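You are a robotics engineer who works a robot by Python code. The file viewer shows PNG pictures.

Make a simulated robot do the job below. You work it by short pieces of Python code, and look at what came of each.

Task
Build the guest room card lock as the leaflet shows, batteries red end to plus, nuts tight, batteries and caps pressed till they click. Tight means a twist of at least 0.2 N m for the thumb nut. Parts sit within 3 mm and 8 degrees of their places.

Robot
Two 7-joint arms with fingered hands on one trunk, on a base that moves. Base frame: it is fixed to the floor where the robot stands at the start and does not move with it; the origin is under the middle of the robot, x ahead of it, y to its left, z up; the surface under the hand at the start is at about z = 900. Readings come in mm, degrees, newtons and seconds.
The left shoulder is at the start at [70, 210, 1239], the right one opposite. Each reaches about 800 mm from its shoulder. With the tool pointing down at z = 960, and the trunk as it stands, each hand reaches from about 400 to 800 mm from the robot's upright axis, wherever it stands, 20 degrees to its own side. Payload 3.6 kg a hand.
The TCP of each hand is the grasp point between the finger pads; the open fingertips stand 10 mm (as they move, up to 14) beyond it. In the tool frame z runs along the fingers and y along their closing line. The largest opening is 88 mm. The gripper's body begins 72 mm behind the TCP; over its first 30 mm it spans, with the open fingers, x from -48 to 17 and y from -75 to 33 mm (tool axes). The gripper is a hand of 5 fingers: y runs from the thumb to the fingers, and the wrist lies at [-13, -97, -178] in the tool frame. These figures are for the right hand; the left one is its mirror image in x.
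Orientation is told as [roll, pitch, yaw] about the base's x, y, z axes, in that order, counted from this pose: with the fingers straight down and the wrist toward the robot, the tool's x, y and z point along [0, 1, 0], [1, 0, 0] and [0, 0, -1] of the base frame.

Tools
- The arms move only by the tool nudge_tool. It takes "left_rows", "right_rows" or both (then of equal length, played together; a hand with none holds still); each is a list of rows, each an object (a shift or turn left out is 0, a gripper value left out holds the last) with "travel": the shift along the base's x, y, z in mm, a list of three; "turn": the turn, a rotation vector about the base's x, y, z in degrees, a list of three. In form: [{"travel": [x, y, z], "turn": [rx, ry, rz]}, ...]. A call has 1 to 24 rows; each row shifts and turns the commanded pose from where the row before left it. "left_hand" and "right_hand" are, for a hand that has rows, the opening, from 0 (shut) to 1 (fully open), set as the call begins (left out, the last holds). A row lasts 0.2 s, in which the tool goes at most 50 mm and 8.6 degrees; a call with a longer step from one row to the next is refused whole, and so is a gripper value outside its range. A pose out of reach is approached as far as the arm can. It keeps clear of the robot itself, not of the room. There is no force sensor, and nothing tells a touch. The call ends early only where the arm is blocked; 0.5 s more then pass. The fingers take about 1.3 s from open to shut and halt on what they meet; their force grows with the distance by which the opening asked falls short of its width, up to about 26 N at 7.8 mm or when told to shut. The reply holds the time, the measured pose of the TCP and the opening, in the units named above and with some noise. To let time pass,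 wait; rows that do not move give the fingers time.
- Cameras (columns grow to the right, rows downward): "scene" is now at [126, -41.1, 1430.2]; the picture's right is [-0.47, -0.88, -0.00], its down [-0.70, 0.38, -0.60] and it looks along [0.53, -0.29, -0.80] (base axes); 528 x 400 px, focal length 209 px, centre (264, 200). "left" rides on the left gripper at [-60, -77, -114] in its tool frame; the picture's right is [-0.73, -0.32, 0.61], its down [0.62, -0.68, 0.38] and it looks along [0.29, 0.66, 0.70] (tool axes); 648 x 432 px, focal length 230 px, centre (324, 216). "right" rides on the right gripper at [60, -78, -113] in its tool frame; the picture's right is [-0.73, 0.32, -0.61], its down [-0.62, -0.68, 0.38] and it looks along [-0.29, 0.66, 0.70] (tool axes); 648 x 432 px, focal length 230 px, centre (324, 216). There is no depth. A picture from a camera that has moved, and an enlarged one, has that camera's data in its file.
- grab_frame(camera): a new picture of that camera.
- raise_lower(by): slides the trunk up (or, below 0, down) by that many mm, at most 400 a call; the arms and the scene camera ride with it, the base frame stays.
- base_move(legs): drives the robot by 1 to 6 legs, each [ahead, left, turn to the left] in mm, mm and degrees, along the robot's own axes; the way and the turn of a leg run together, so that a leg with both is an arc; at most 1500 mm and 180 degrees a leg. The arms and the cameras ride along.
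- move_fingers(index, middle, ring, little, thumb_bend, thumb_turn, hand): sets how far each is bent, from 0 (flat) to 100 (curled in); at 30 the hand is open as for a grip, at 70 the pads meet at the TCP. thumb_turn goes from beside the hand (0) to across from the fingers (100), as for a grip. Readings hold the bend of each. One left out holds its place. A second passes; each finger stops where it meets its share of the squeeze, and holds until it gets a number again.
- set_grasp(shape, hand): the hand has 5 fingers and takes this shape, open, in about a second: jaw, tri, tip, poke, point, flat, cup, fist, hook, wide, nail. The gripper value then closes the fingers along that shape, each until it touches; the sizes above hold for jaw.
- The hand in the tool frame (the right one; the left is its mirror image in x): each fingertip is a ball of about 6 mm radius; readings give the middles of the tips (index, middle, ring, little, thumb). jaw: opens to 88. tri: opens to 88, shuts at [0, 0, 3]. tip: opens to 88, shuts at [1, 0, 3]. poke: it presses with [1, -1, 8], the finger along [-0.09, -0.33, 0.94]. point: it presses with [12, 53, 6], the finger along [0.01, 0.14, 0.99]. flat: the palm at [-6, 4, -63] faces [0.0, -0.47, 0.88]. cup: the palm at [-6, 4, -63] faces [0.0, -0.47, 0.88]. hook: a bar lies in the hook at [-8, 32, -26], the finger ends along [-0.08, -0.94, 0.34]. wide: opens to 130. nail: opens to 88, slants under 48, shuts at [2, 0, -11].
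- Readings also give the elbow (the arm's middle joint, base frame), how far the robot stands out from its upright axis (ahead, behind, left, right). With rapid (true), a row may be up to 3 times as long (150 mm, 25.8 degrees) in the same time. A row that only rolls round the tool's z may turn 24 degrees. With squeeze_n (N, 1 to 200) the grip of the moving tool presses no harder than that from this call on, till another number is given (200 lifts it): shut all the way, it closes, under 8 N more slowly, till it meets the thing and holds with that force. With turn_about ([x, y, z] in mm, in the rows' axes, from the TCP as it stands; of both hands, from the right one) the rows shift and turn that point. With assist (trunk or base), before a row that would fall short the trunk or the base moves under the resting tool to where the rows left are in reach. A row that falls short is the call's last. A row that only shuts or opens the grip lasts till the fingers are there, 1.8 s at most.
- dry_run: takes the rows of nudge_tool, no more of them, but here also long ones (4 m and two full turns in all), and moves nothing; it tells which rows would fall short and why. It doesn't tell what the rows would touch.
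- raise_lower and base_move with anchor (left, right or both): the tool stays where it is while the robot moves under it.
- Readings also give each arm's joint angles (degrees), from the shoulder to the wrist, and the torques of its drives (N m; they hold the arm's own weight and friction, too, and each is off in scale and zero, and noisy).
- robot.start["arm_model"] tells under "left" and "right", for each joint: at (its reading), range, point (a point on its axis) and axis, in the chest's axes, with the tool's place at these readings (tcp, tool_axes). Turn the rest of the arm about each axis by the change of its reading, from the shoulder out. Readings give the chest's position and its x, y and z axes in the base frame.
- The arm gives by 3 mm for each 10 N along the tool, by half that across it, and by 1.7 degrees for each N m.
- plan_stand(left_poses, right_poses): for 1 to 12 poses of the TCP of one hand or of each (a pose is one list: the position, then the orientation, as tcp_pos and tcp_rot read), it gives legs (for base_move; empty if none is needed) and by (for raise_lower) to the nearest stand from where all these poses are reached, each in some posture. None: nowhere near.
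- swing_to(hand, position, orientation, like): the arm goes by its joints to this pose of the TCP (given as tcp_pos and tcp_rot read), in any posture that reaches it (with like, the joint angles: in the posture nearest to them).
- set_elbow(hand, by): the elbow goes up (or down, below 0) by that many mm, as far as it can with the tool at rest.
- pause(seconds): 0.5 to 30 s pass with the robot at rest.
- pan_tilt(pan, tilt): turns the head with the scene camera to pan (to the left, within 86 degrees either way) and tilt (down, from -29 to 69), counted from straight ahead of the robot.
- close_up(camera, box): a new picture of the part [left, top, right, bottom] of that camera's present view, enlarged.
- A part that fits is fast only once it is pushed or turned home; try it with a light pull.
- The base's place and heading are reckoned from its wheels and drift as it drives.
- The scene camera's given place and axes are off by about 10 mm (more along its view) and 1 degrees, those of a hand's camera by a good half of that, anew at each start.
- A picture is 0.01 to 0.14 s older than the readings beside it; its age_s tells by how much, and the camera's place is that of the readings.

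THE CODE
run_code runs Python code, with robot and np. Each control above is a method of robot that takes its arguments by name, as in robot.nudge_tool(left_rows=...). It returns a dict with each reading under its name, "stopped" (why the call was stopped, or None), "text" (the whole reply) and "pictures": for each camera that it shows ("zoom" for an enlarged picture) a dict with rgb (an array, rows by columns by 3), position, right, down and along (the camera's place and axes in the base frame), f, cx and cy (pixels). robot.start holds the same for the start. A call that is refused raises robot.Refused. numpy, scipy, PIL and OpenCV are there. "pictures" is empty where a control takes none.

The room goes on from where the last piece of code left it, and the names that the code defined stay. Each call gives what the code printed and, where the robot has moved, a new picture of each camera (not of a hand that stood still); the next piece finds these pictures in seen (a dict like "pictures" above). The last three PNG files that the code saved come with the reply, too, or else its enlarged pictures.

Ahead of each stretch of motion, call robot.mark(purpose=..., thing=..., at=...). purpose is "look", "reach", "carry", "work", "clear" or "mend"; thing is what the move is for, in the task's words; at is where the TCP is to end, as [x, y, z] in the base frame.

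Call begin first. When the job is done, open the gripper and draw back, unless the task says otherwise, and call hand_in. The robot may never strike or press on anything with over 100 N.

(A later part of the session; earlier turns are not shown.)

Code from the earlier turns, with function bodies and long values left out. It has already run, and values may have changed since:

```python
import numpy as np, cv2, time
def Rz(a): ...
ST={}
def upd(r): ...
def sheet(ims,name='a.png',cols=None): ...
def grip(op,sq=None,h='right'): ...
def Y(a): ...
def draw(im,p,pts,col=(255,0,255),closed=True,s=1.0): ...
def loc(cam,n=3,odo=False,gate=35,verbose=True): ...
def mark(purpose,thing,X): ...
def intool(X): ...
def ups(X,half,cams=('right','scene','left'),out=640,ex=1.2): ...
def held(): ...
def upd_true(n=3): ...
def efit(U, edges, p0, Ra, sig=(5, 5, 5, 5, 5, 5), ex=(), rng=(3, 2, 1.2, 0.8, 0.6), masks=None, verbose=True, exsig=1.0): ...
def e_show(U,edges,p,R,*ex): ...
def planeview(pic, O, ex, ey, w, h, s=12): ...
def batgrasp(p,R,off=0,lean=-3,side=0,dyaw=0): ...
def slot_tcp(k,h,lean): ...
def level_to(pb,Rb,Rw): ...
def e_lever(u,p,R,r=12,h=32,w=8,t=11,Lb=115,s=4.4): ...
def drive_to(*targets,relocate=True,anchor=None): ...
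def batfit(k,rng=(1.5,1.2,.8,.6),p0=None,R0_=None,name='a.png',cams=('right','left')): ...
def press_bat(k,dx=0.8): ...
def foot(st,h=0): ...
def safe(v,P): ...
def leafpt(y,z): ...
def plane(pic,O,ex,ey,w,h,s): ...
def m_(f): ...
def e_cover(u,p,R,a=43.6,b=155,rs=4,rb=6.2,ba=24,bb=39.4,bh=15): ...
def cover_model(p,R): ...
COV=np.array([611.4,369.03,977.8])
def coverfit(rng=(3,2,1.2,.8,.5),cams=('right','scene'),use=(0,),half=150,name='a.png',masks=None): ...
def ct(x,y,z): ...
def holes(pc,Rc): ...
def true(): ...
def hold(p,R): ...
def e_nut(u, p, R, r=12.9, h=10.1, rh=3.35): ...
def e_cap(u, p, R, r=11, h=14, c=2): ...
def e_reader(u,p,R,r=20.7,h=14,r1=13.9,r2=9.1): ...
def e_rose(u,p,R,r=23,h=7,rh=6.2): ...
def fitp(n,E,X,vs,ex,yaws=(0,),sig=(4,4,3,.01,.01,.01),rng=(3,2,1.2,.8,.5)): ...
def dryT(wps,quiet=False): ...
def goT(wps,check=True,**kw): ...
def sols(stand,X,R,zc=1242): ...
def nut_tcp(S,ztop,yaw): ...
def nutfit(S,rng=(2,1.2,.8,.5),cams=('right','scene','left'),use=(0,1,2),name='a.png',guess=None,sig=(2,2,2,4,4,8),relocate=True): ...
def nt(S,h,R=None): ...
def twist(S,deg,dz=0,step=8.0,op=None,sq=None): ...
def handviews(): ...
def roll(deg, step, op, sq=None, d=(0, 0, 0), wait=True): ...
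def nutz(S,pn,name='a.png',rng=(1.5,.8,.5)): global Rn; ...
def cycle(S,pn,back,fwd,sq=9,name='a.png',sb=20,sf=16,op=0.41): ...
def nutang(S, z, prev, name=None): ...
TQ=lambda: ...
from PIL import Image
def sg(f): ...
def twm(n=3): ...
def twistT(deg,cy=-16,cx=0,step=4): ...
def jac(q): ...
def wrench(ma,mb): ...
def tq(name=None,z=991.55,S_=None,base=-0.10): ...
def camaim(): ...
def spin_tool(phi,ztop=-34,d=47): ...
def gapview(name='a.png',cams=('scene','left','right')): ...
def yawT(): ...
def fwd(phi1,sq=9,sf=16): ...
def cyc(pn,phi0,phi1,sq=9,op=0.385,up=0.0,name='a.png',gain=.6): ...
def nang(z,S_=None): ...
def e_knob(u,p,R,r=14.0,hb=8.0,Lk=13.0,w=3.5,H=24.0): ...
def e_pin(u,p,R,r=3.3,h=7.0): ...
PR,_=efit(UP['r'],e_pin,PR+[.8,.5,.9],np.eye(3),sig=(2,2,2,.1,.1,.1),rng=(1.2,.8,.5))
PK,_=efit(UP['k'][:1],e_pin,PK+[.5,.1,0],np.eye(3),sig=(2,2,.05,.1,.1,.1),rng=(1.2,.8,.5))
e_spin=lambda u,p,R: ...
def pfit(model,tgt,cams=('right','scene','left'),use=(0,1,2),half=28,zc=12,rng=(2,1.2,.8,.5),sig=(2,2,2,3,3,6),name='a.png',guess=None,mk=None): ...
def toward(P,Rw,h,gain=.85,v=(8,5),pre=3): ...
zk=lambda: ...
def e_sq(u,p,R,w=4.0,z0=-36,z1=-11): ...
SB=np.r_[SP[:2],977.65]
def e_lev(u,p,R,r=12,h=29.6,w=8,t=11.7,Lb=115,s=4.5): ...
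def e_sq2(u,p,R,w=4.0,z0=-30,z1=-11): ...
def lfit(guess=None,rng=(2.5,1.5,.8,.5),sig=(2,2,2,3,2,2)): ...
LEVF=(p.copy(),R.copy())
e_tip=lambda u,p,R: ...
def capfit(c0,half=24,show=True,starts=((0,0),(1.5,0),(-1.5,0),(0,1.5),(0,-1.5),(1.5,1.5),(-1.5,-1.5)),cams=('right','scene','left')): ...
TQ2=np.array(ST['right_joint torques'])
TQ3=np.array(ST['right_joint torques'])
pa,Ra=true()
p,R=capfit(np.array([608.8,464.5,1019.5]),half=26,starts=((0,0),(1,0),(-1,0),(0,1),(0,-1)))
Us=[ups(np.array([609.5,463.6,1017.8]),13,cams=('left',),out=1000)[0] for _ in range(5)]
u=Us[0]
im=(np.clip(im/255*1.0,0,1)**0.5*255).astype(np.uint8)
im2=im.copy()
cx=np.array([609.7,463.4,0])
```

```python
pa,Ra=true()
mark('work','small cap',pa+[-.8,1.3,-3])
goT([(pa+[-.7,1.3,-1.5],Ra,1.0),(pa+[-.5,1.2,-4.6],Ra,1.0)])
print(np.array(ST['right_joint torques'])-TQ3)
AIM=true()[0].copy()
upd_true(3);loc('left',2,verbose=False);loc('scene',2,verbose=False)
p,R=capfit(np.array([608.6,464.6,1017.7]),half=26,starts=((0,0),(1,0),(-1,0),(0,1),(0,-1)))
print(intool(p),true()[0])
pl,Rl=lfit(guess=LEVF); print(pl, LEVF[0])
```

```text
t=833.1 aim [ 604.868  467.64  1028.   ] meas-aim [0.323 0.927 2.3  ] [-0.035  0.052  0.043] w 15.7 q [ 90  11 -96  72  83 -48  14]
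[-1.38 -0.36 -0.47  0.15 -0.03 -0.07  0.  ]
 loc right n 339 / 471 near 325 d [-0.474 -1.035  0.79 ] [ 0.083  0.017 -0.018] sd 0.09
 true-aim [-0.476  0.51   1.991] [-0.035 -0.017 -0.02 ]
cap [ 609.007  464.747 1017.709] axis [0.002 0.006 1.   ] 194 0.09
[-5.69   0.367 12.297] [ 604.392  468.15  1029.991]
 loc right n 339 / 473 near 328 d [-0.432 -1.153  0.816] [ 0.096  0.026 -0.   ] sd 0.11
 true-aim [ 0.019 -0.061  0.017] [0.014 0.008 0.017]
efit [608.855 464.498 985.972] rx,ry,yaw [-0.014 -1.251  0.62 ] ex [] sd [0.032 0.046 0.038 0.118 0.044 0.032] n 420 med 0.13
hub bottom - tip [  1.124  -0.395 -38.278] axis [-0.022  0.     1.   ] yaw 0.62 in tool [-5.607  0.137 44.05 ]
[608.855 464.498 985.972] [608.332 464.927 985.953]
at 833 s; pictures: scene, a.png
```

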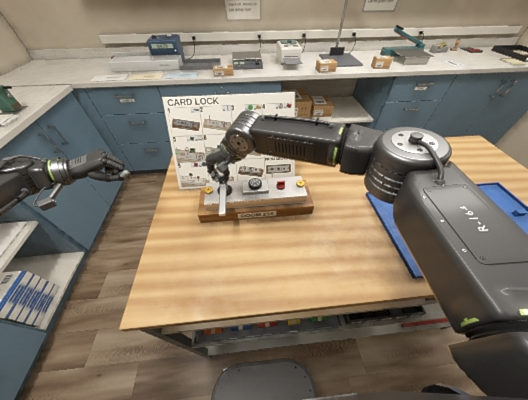

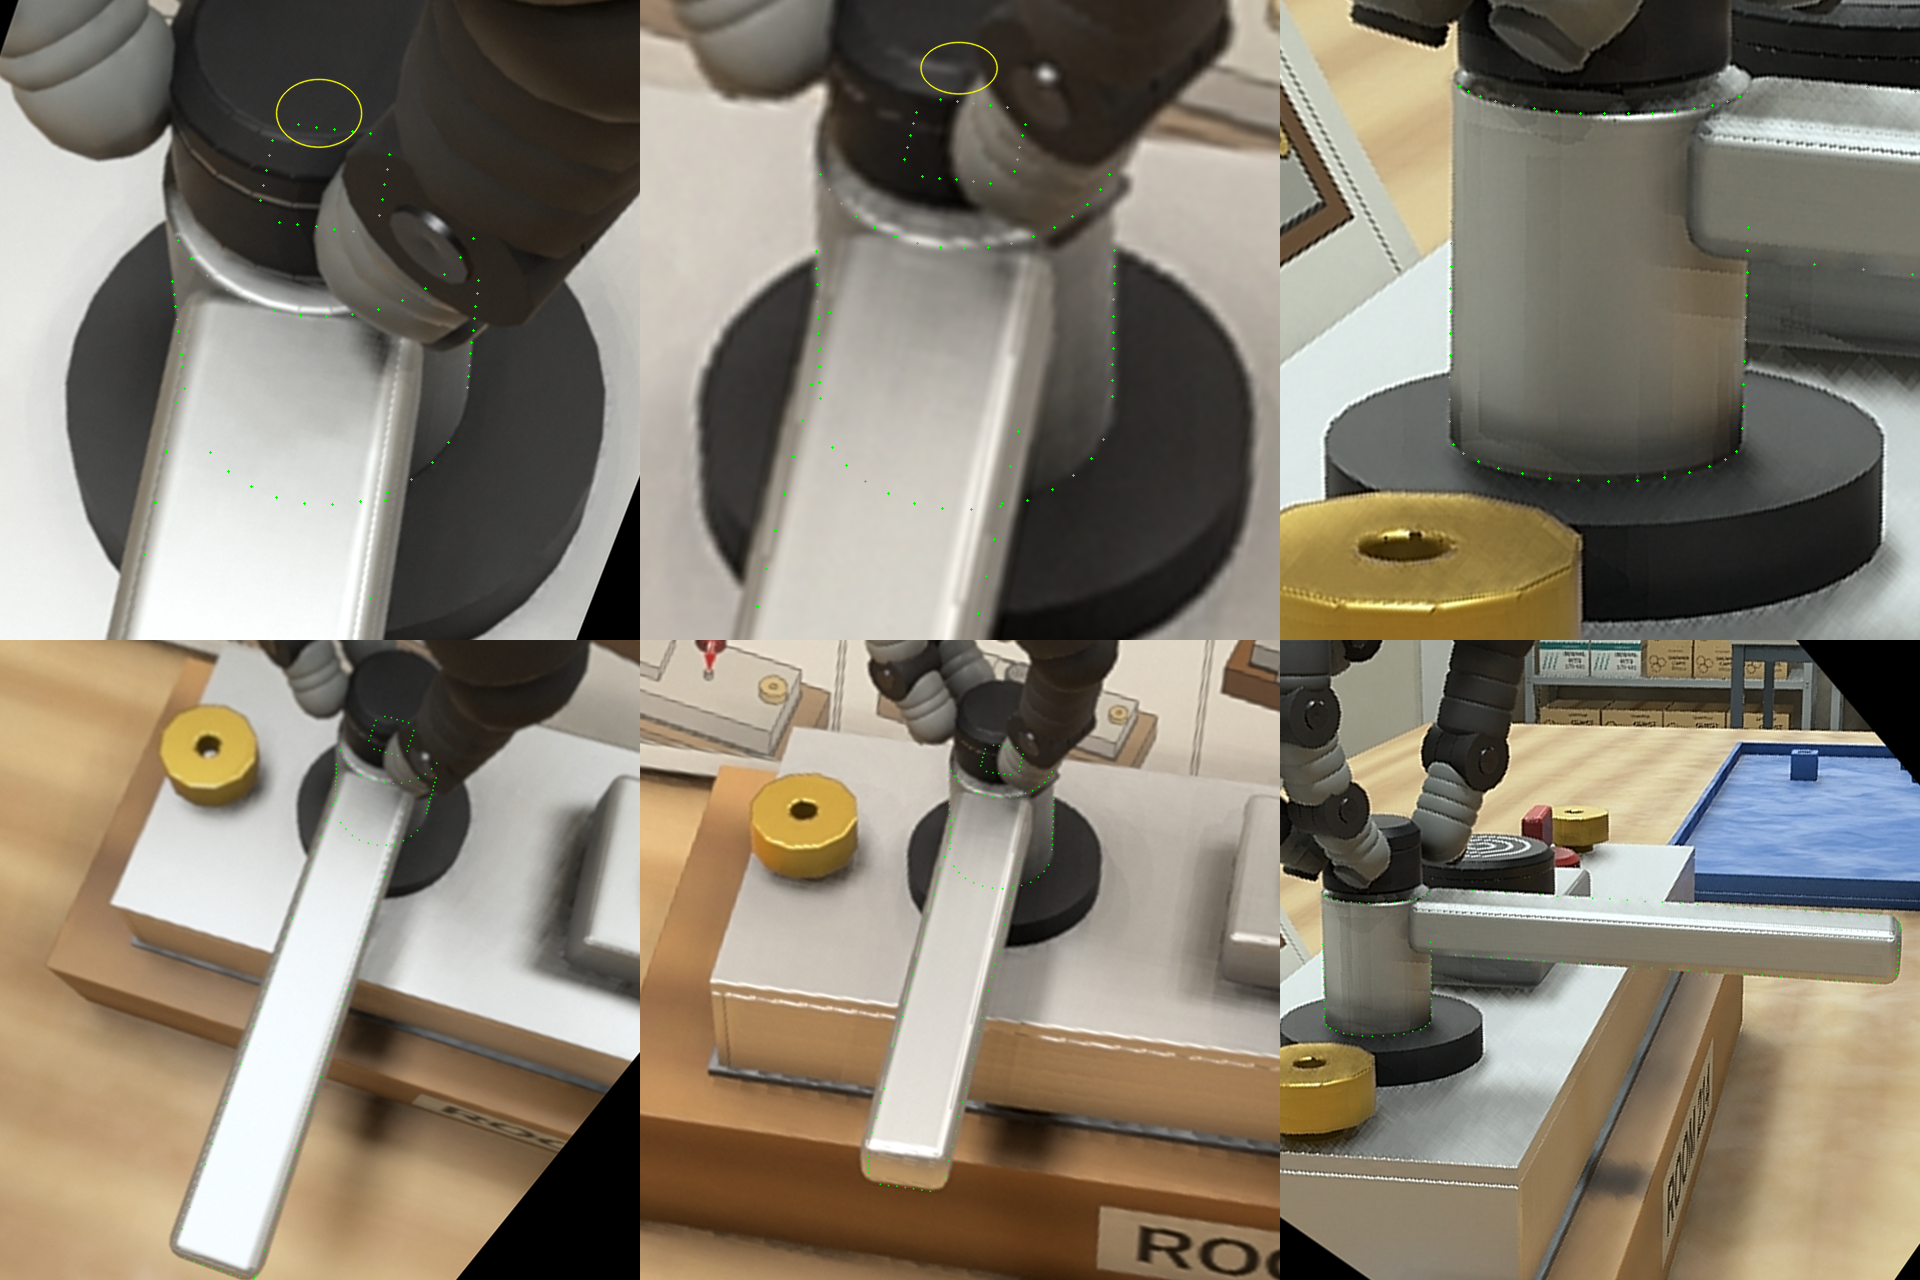

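```python
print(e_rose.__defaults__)
Ur=ups(np.array([608.5,464.3,982.0]),34,cams=('right','scene','left'),out=640)
pr_,Rr_=efit(Ur,e_rose,np.array([608.5,463.8,977.65]),np.eye(3),sig=(2,2,1,2,2,.1),rng=(2,1.2,.8,.5))
sheet(e_show(Ur,e_rose,pr_,Rr_),'a.png',3)
print(pr_,SB,COV)
```

```text
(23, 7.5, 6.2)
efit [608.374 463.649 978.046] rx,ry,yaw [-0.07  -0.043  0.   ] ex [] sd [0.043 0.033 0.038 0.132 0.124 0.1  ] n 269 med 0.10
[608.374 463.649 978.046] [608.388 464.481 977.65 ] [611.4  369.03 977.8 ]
at 833 s; pictures: a.png
```

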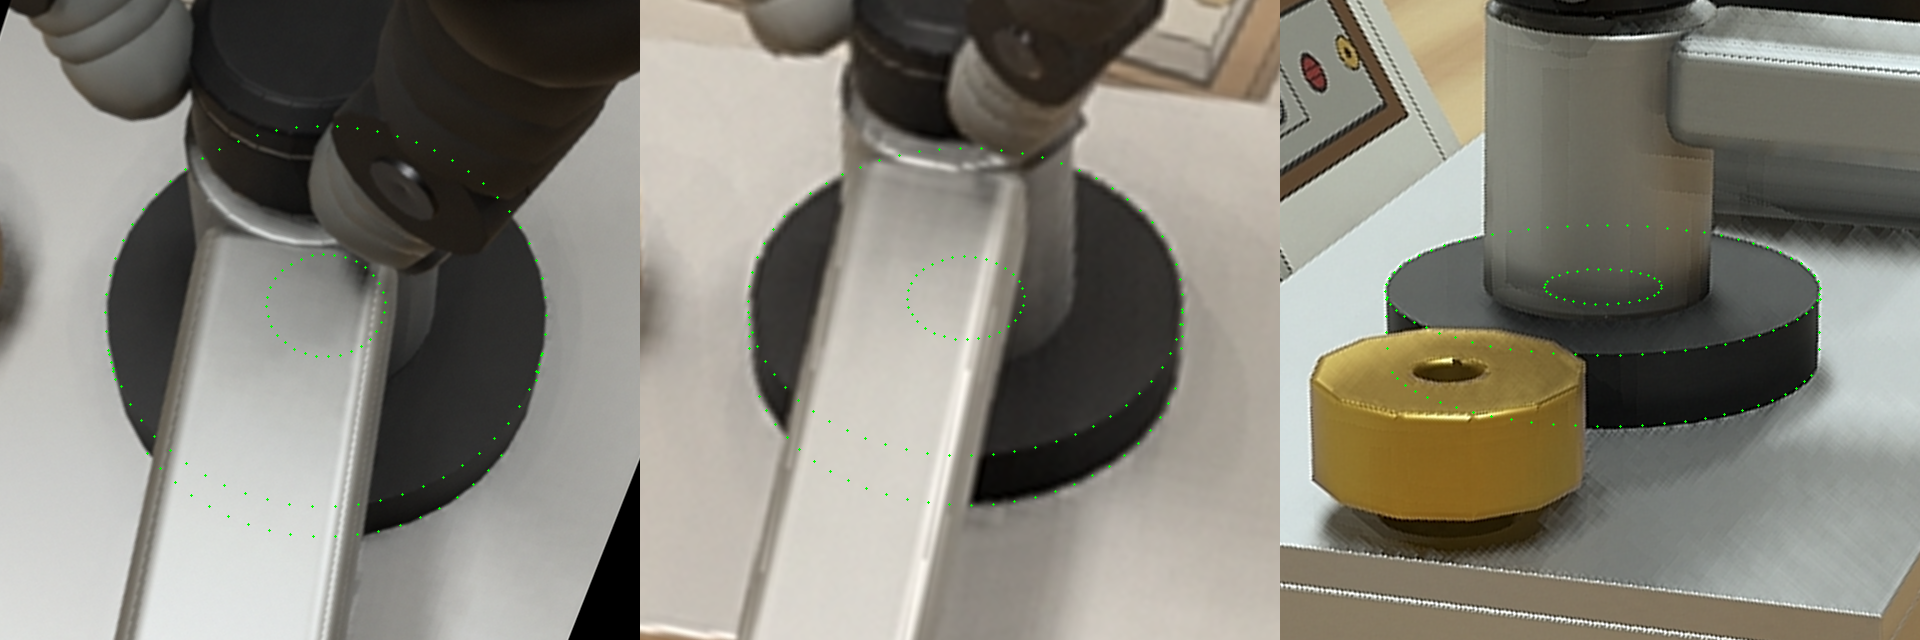

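```python
pa,Ra=true()
end=np.array([545,405,1125.])
mark('clear','small cap',end)
goT([(pa+[0,0,0.6],Ra,0.3),(pa+[0,0,8],Ra,4),(pa+[0,0,35],Ra,14),(pa+[-15,-15,68],Y(46),24),(end,Y(38),26)],op=1.0,sq=200)
upd_true(3);loc('left',2,verbose=False);loc('scene',2,verbose=False)
p,R=capfit(np.array([608.6,464.6,1017.7]),half=26,starts=((0,0),(1,0),(-1,0),(0,1),(0,-1)))
Image.open('a.png').save('b.png')
pl,Rl=lfit(guess=LEVF); print(pl)
```

```text
t=837.5 aim [ 545.  405. 1125.] meas-aim [ 0.414  0.168 -1.6  ] [ 0.14  -0.018 -0.287] w 85.7 q [104  26 -97  99  79 -58  41]
 loc right n 746 / 942 near 575 d [-0.003 -0.162  0.307] [ 0.038 -0.011  0.169] sd 0.06
 true-aim [-0.148 -0.062 -0.398] [ 0.158  0.014 -0.124]
cap [ 608.844  464.719 1017.781] axis [-0.01   0.003  1.   ] 249 0.07
 loc right n 752 / 944 near 583 d [ 0.    -0.168  0.299] [ 0.039 -0.011  0.169] sd 0.06
 true-aim [ 0.004 -0.004 -0.008] [ 0.001 -0.    -0.   ]
efit [608.793 464.218 986.177] rx,ry,yaw [-0.431 -1.658  0.752] ex [] sd [0.032 0.047 0.039 0.112 0.044 0.031] n 411 med 0.12
hub bottom - tip [  1.061  -0.674 -38.073] axis [-0.029  0.007  1.   ] yaw 0.75 in tool [  7.218  86.656 138.566]
[608.793 464.218 986.177]
at 837 s; pictures: scene, right, b.png, a.png
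```

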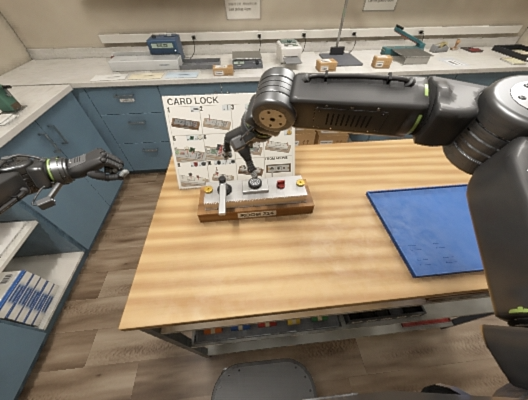

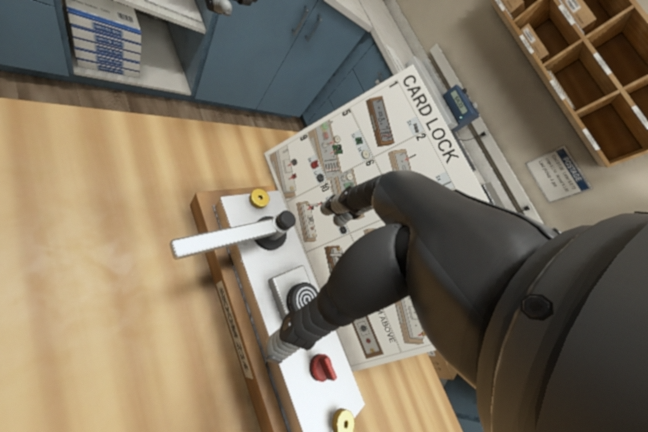

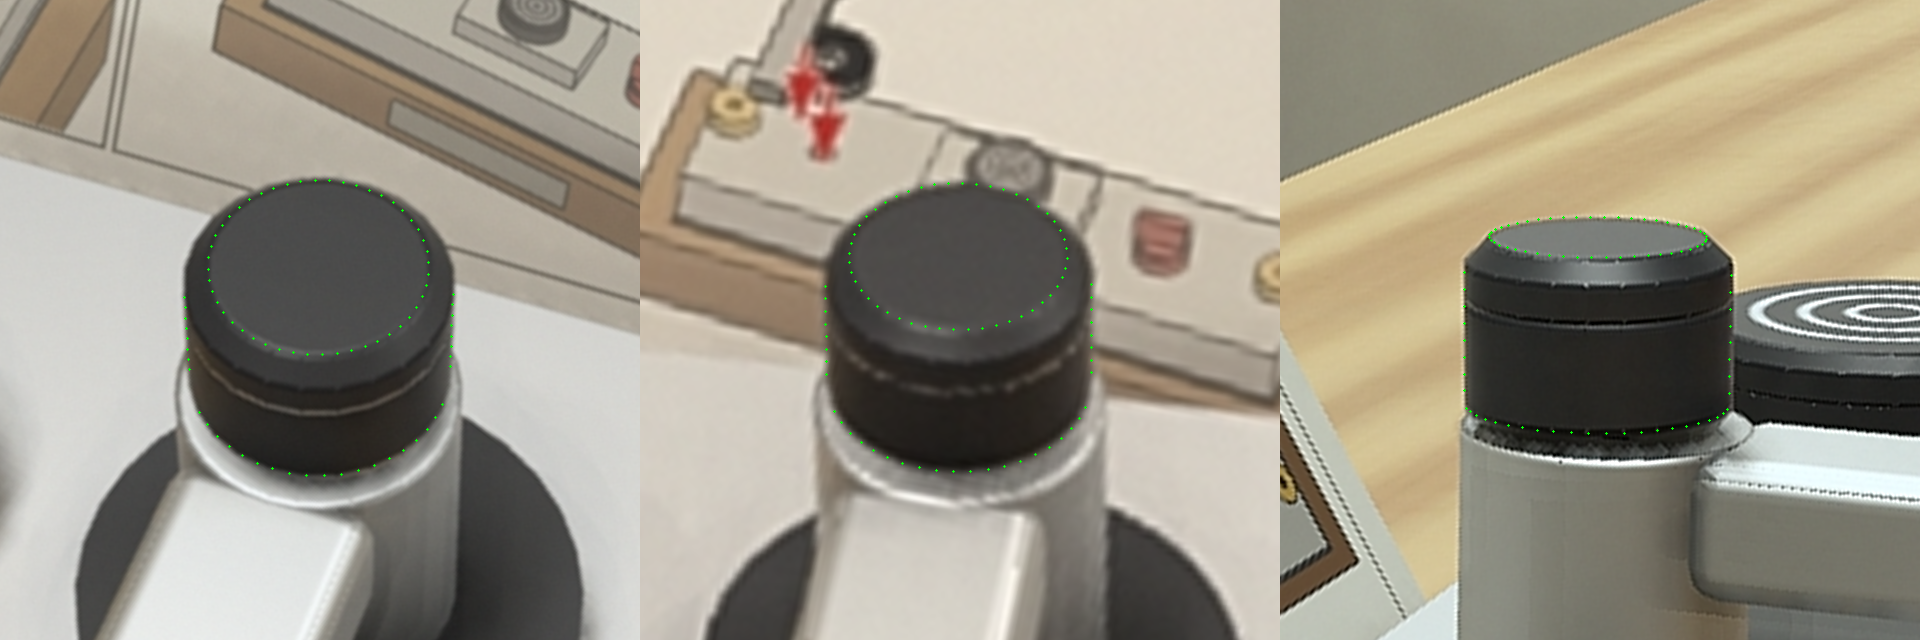

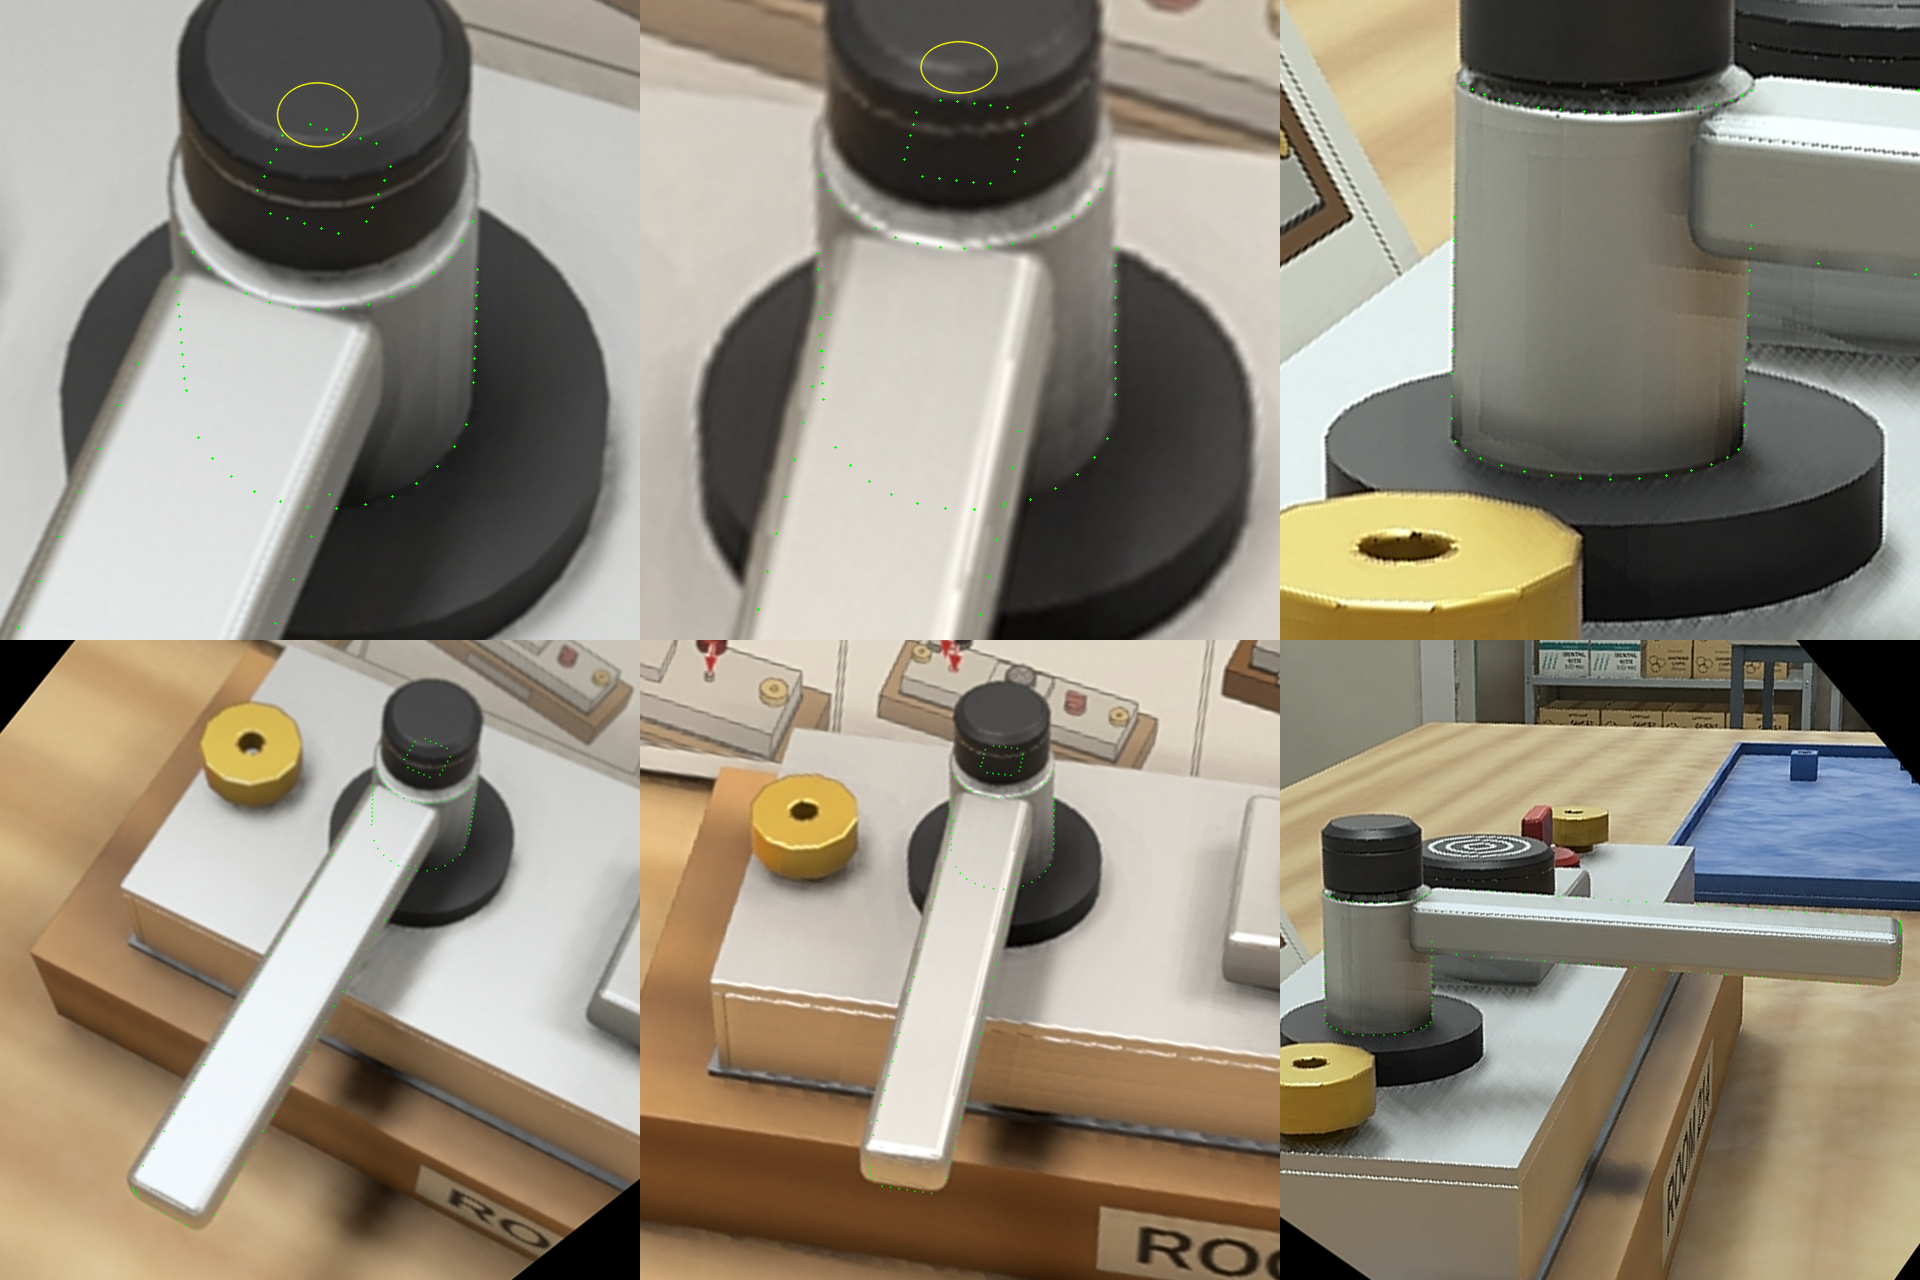

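```python
U=ups(np.array([609,369,975.]),185,cams=('scene','right'),out=960)
z1=robot.close_up(camera='scene',box=[350,165,528,300])['pictures']['zoom']['rgb']
z2=robot.close_up(camera='scene',box=[190,168,320,228])['pictures']['zoom']['rgb']
top=np.hstack([u['rgb'] for u in U])
bot=np.hstack([np.array(Image.fromarray(x).resize((960,727),Image.LANCZOS)) for x in (z1,z2)])
Image.fromarray(np.vstack([top,bot])).save('d.png')
Uk=ups(np.array([610.2,289.4,988.]),30,cams=('right','scene'),out=640)
pk_,Rk_=efit(Uk,e_knob,PK.copy(),Rz(90),sig=(1.5,1.5,1,2,2,4),rng=(1.5,1,.6))
Ue=ups(PR+[0,0,7],32,cams=('scene','left'),out=640)
pe_,Re_=efit(Ue,e_reader,PR.copy(),np.eye(3),sig=(1.5,1.5,1,2,2,.1),rng=(1.5,1,.6))
sheet(e_show(Uk,e_knob,pk_,Rk_)+e_show(Ue,e_reader,pe_,Re_)[:1],'c.png',3)
print(pk_-PK,pe_-PR, ST['left_gripper_width'],ST['right_gripper_width'])
```

```text
Traceback (most recent call last):
  File "code334", line 8, in <module>
    pk_,Rk_=efit(Uk,e_knob,PK.copy(),Rz(90),sig=(1.5,1.5,1,2,2,4),rng=(1.5,1,.6))
            ~~~~^^^^^^^^^^^^^^^^^^^^^^^^^^^^^^^^^^^^^^^^^^^^^^^^^^^^^^^^^^^^^^^^^
ValueError: operands could not be broadcast together with shapes (142,2) (94,2)
at 837 s; pictures: d.png
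```

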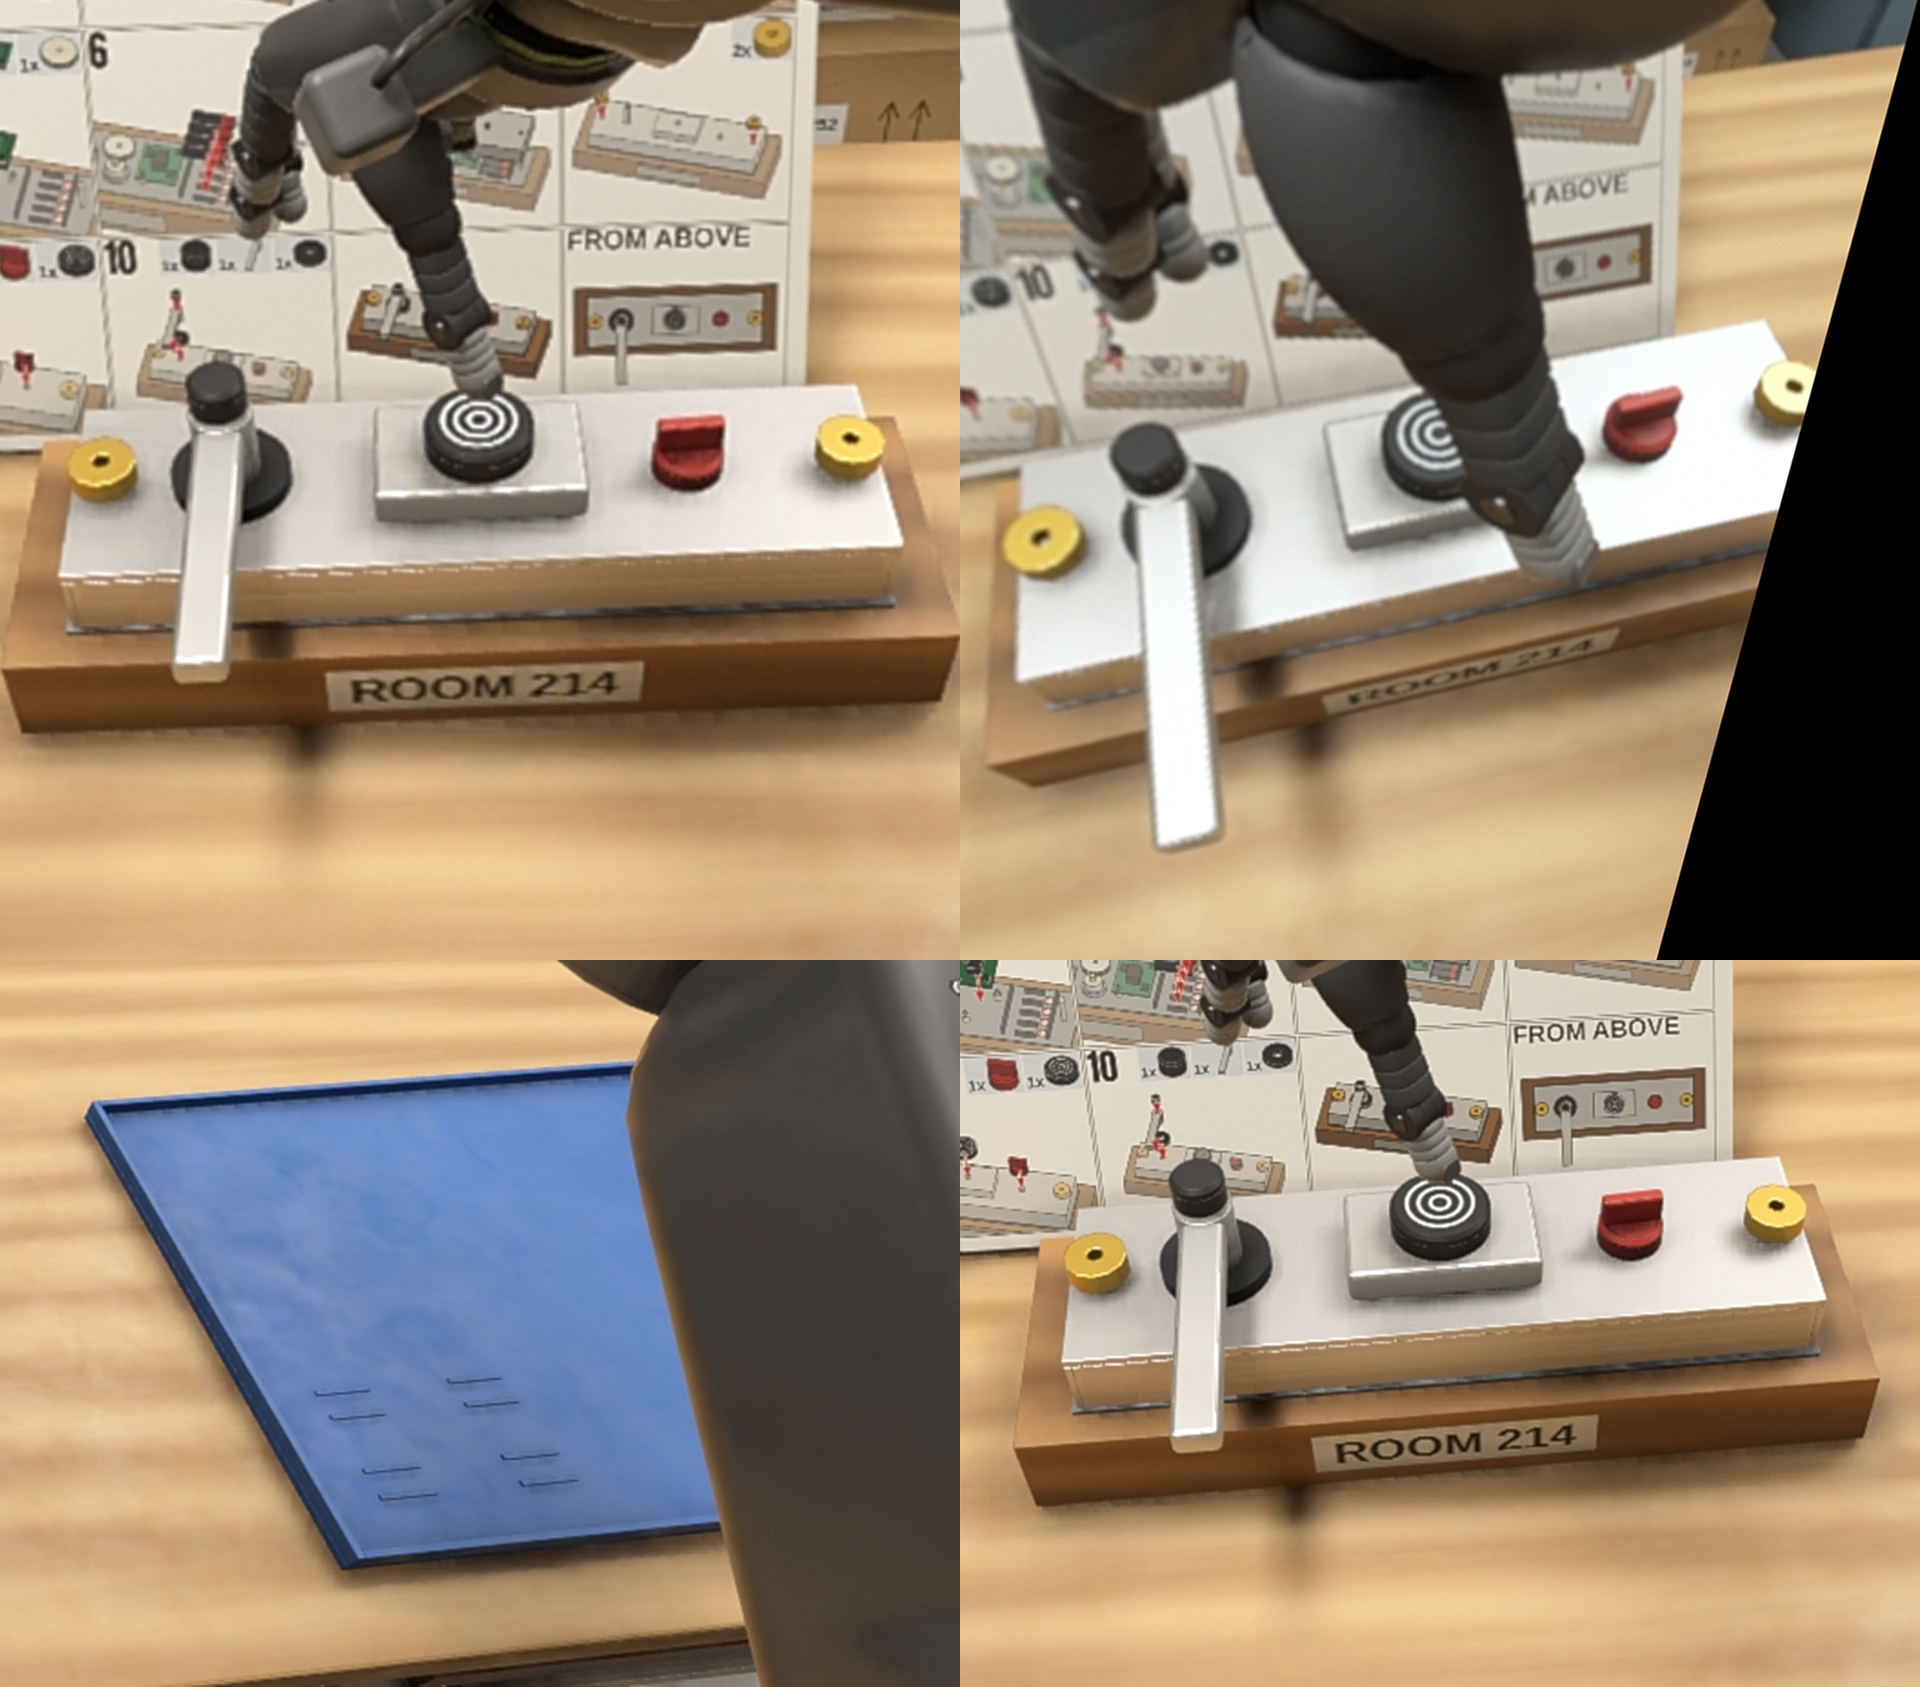

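```python
mark('clear','card lock',np.array([604,703,1069.]))
r_=robot.set_grasp(shape='jaw',hand='left'); upd(r_)
print(r_['stopped'],ST['left_gripper_width'],ST['right_gripper_width'])
loc('scene',2,verbose=False); upd_true(2)
p,R=capfit(np.array([608.8,464.7,1017.7]),half=26,starts=((0,0),),cams=('right','scene'),show=False)
```

```text
None 78.2 85.7
 loc right n 604 / 766 near 495 d [ 0.034 -0.202  0.433] [0.034 0.04  0.041] sd 0.08
 true-aim [-0.299 -0.122  0.014] [-0.019  0.131 -0.145]
cap [ 609.509  465.05  1017.175] axis [-0.035 -0.013  0.999] 163 0.11
at 848 s; pictures: scene, left, 6725_zoom.png, 6728_zoom.png, 6730_zoom.png
```

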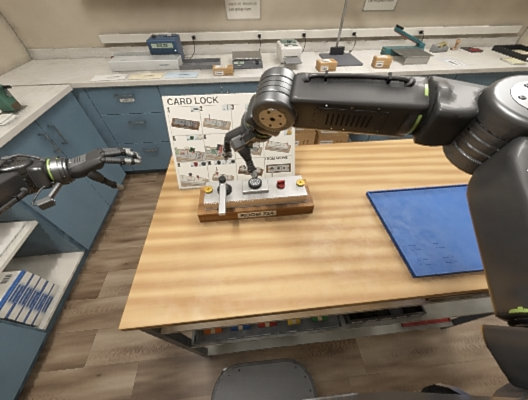

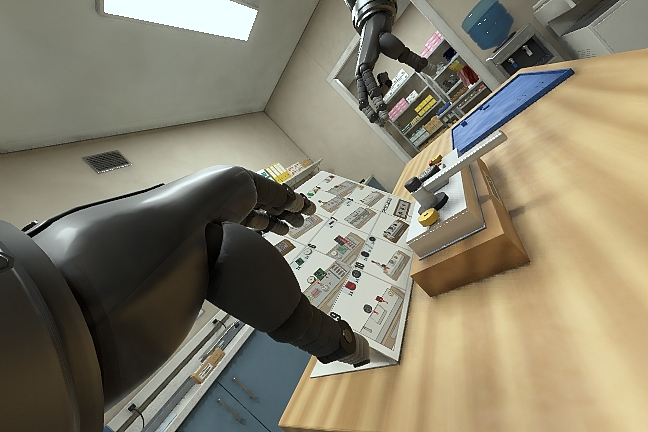

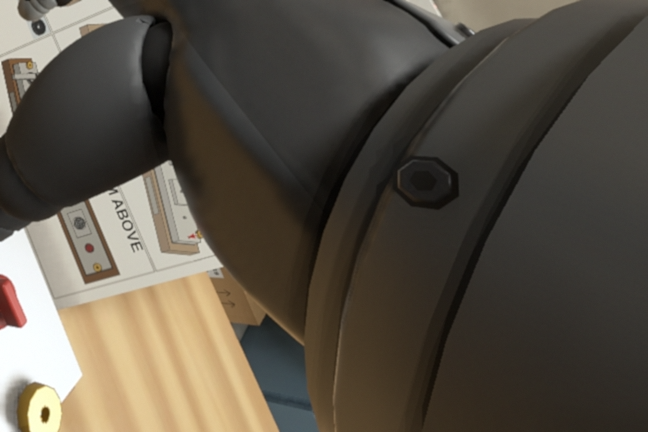

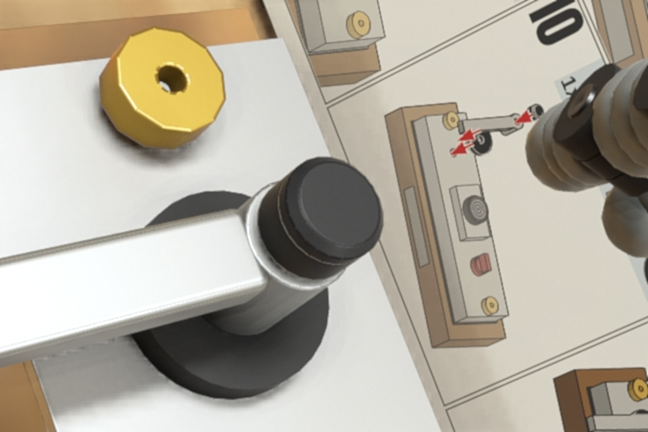

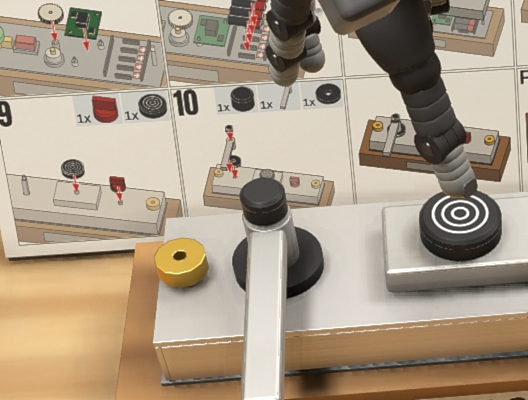

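Request:
hand_in()

```text
Handed in.
```

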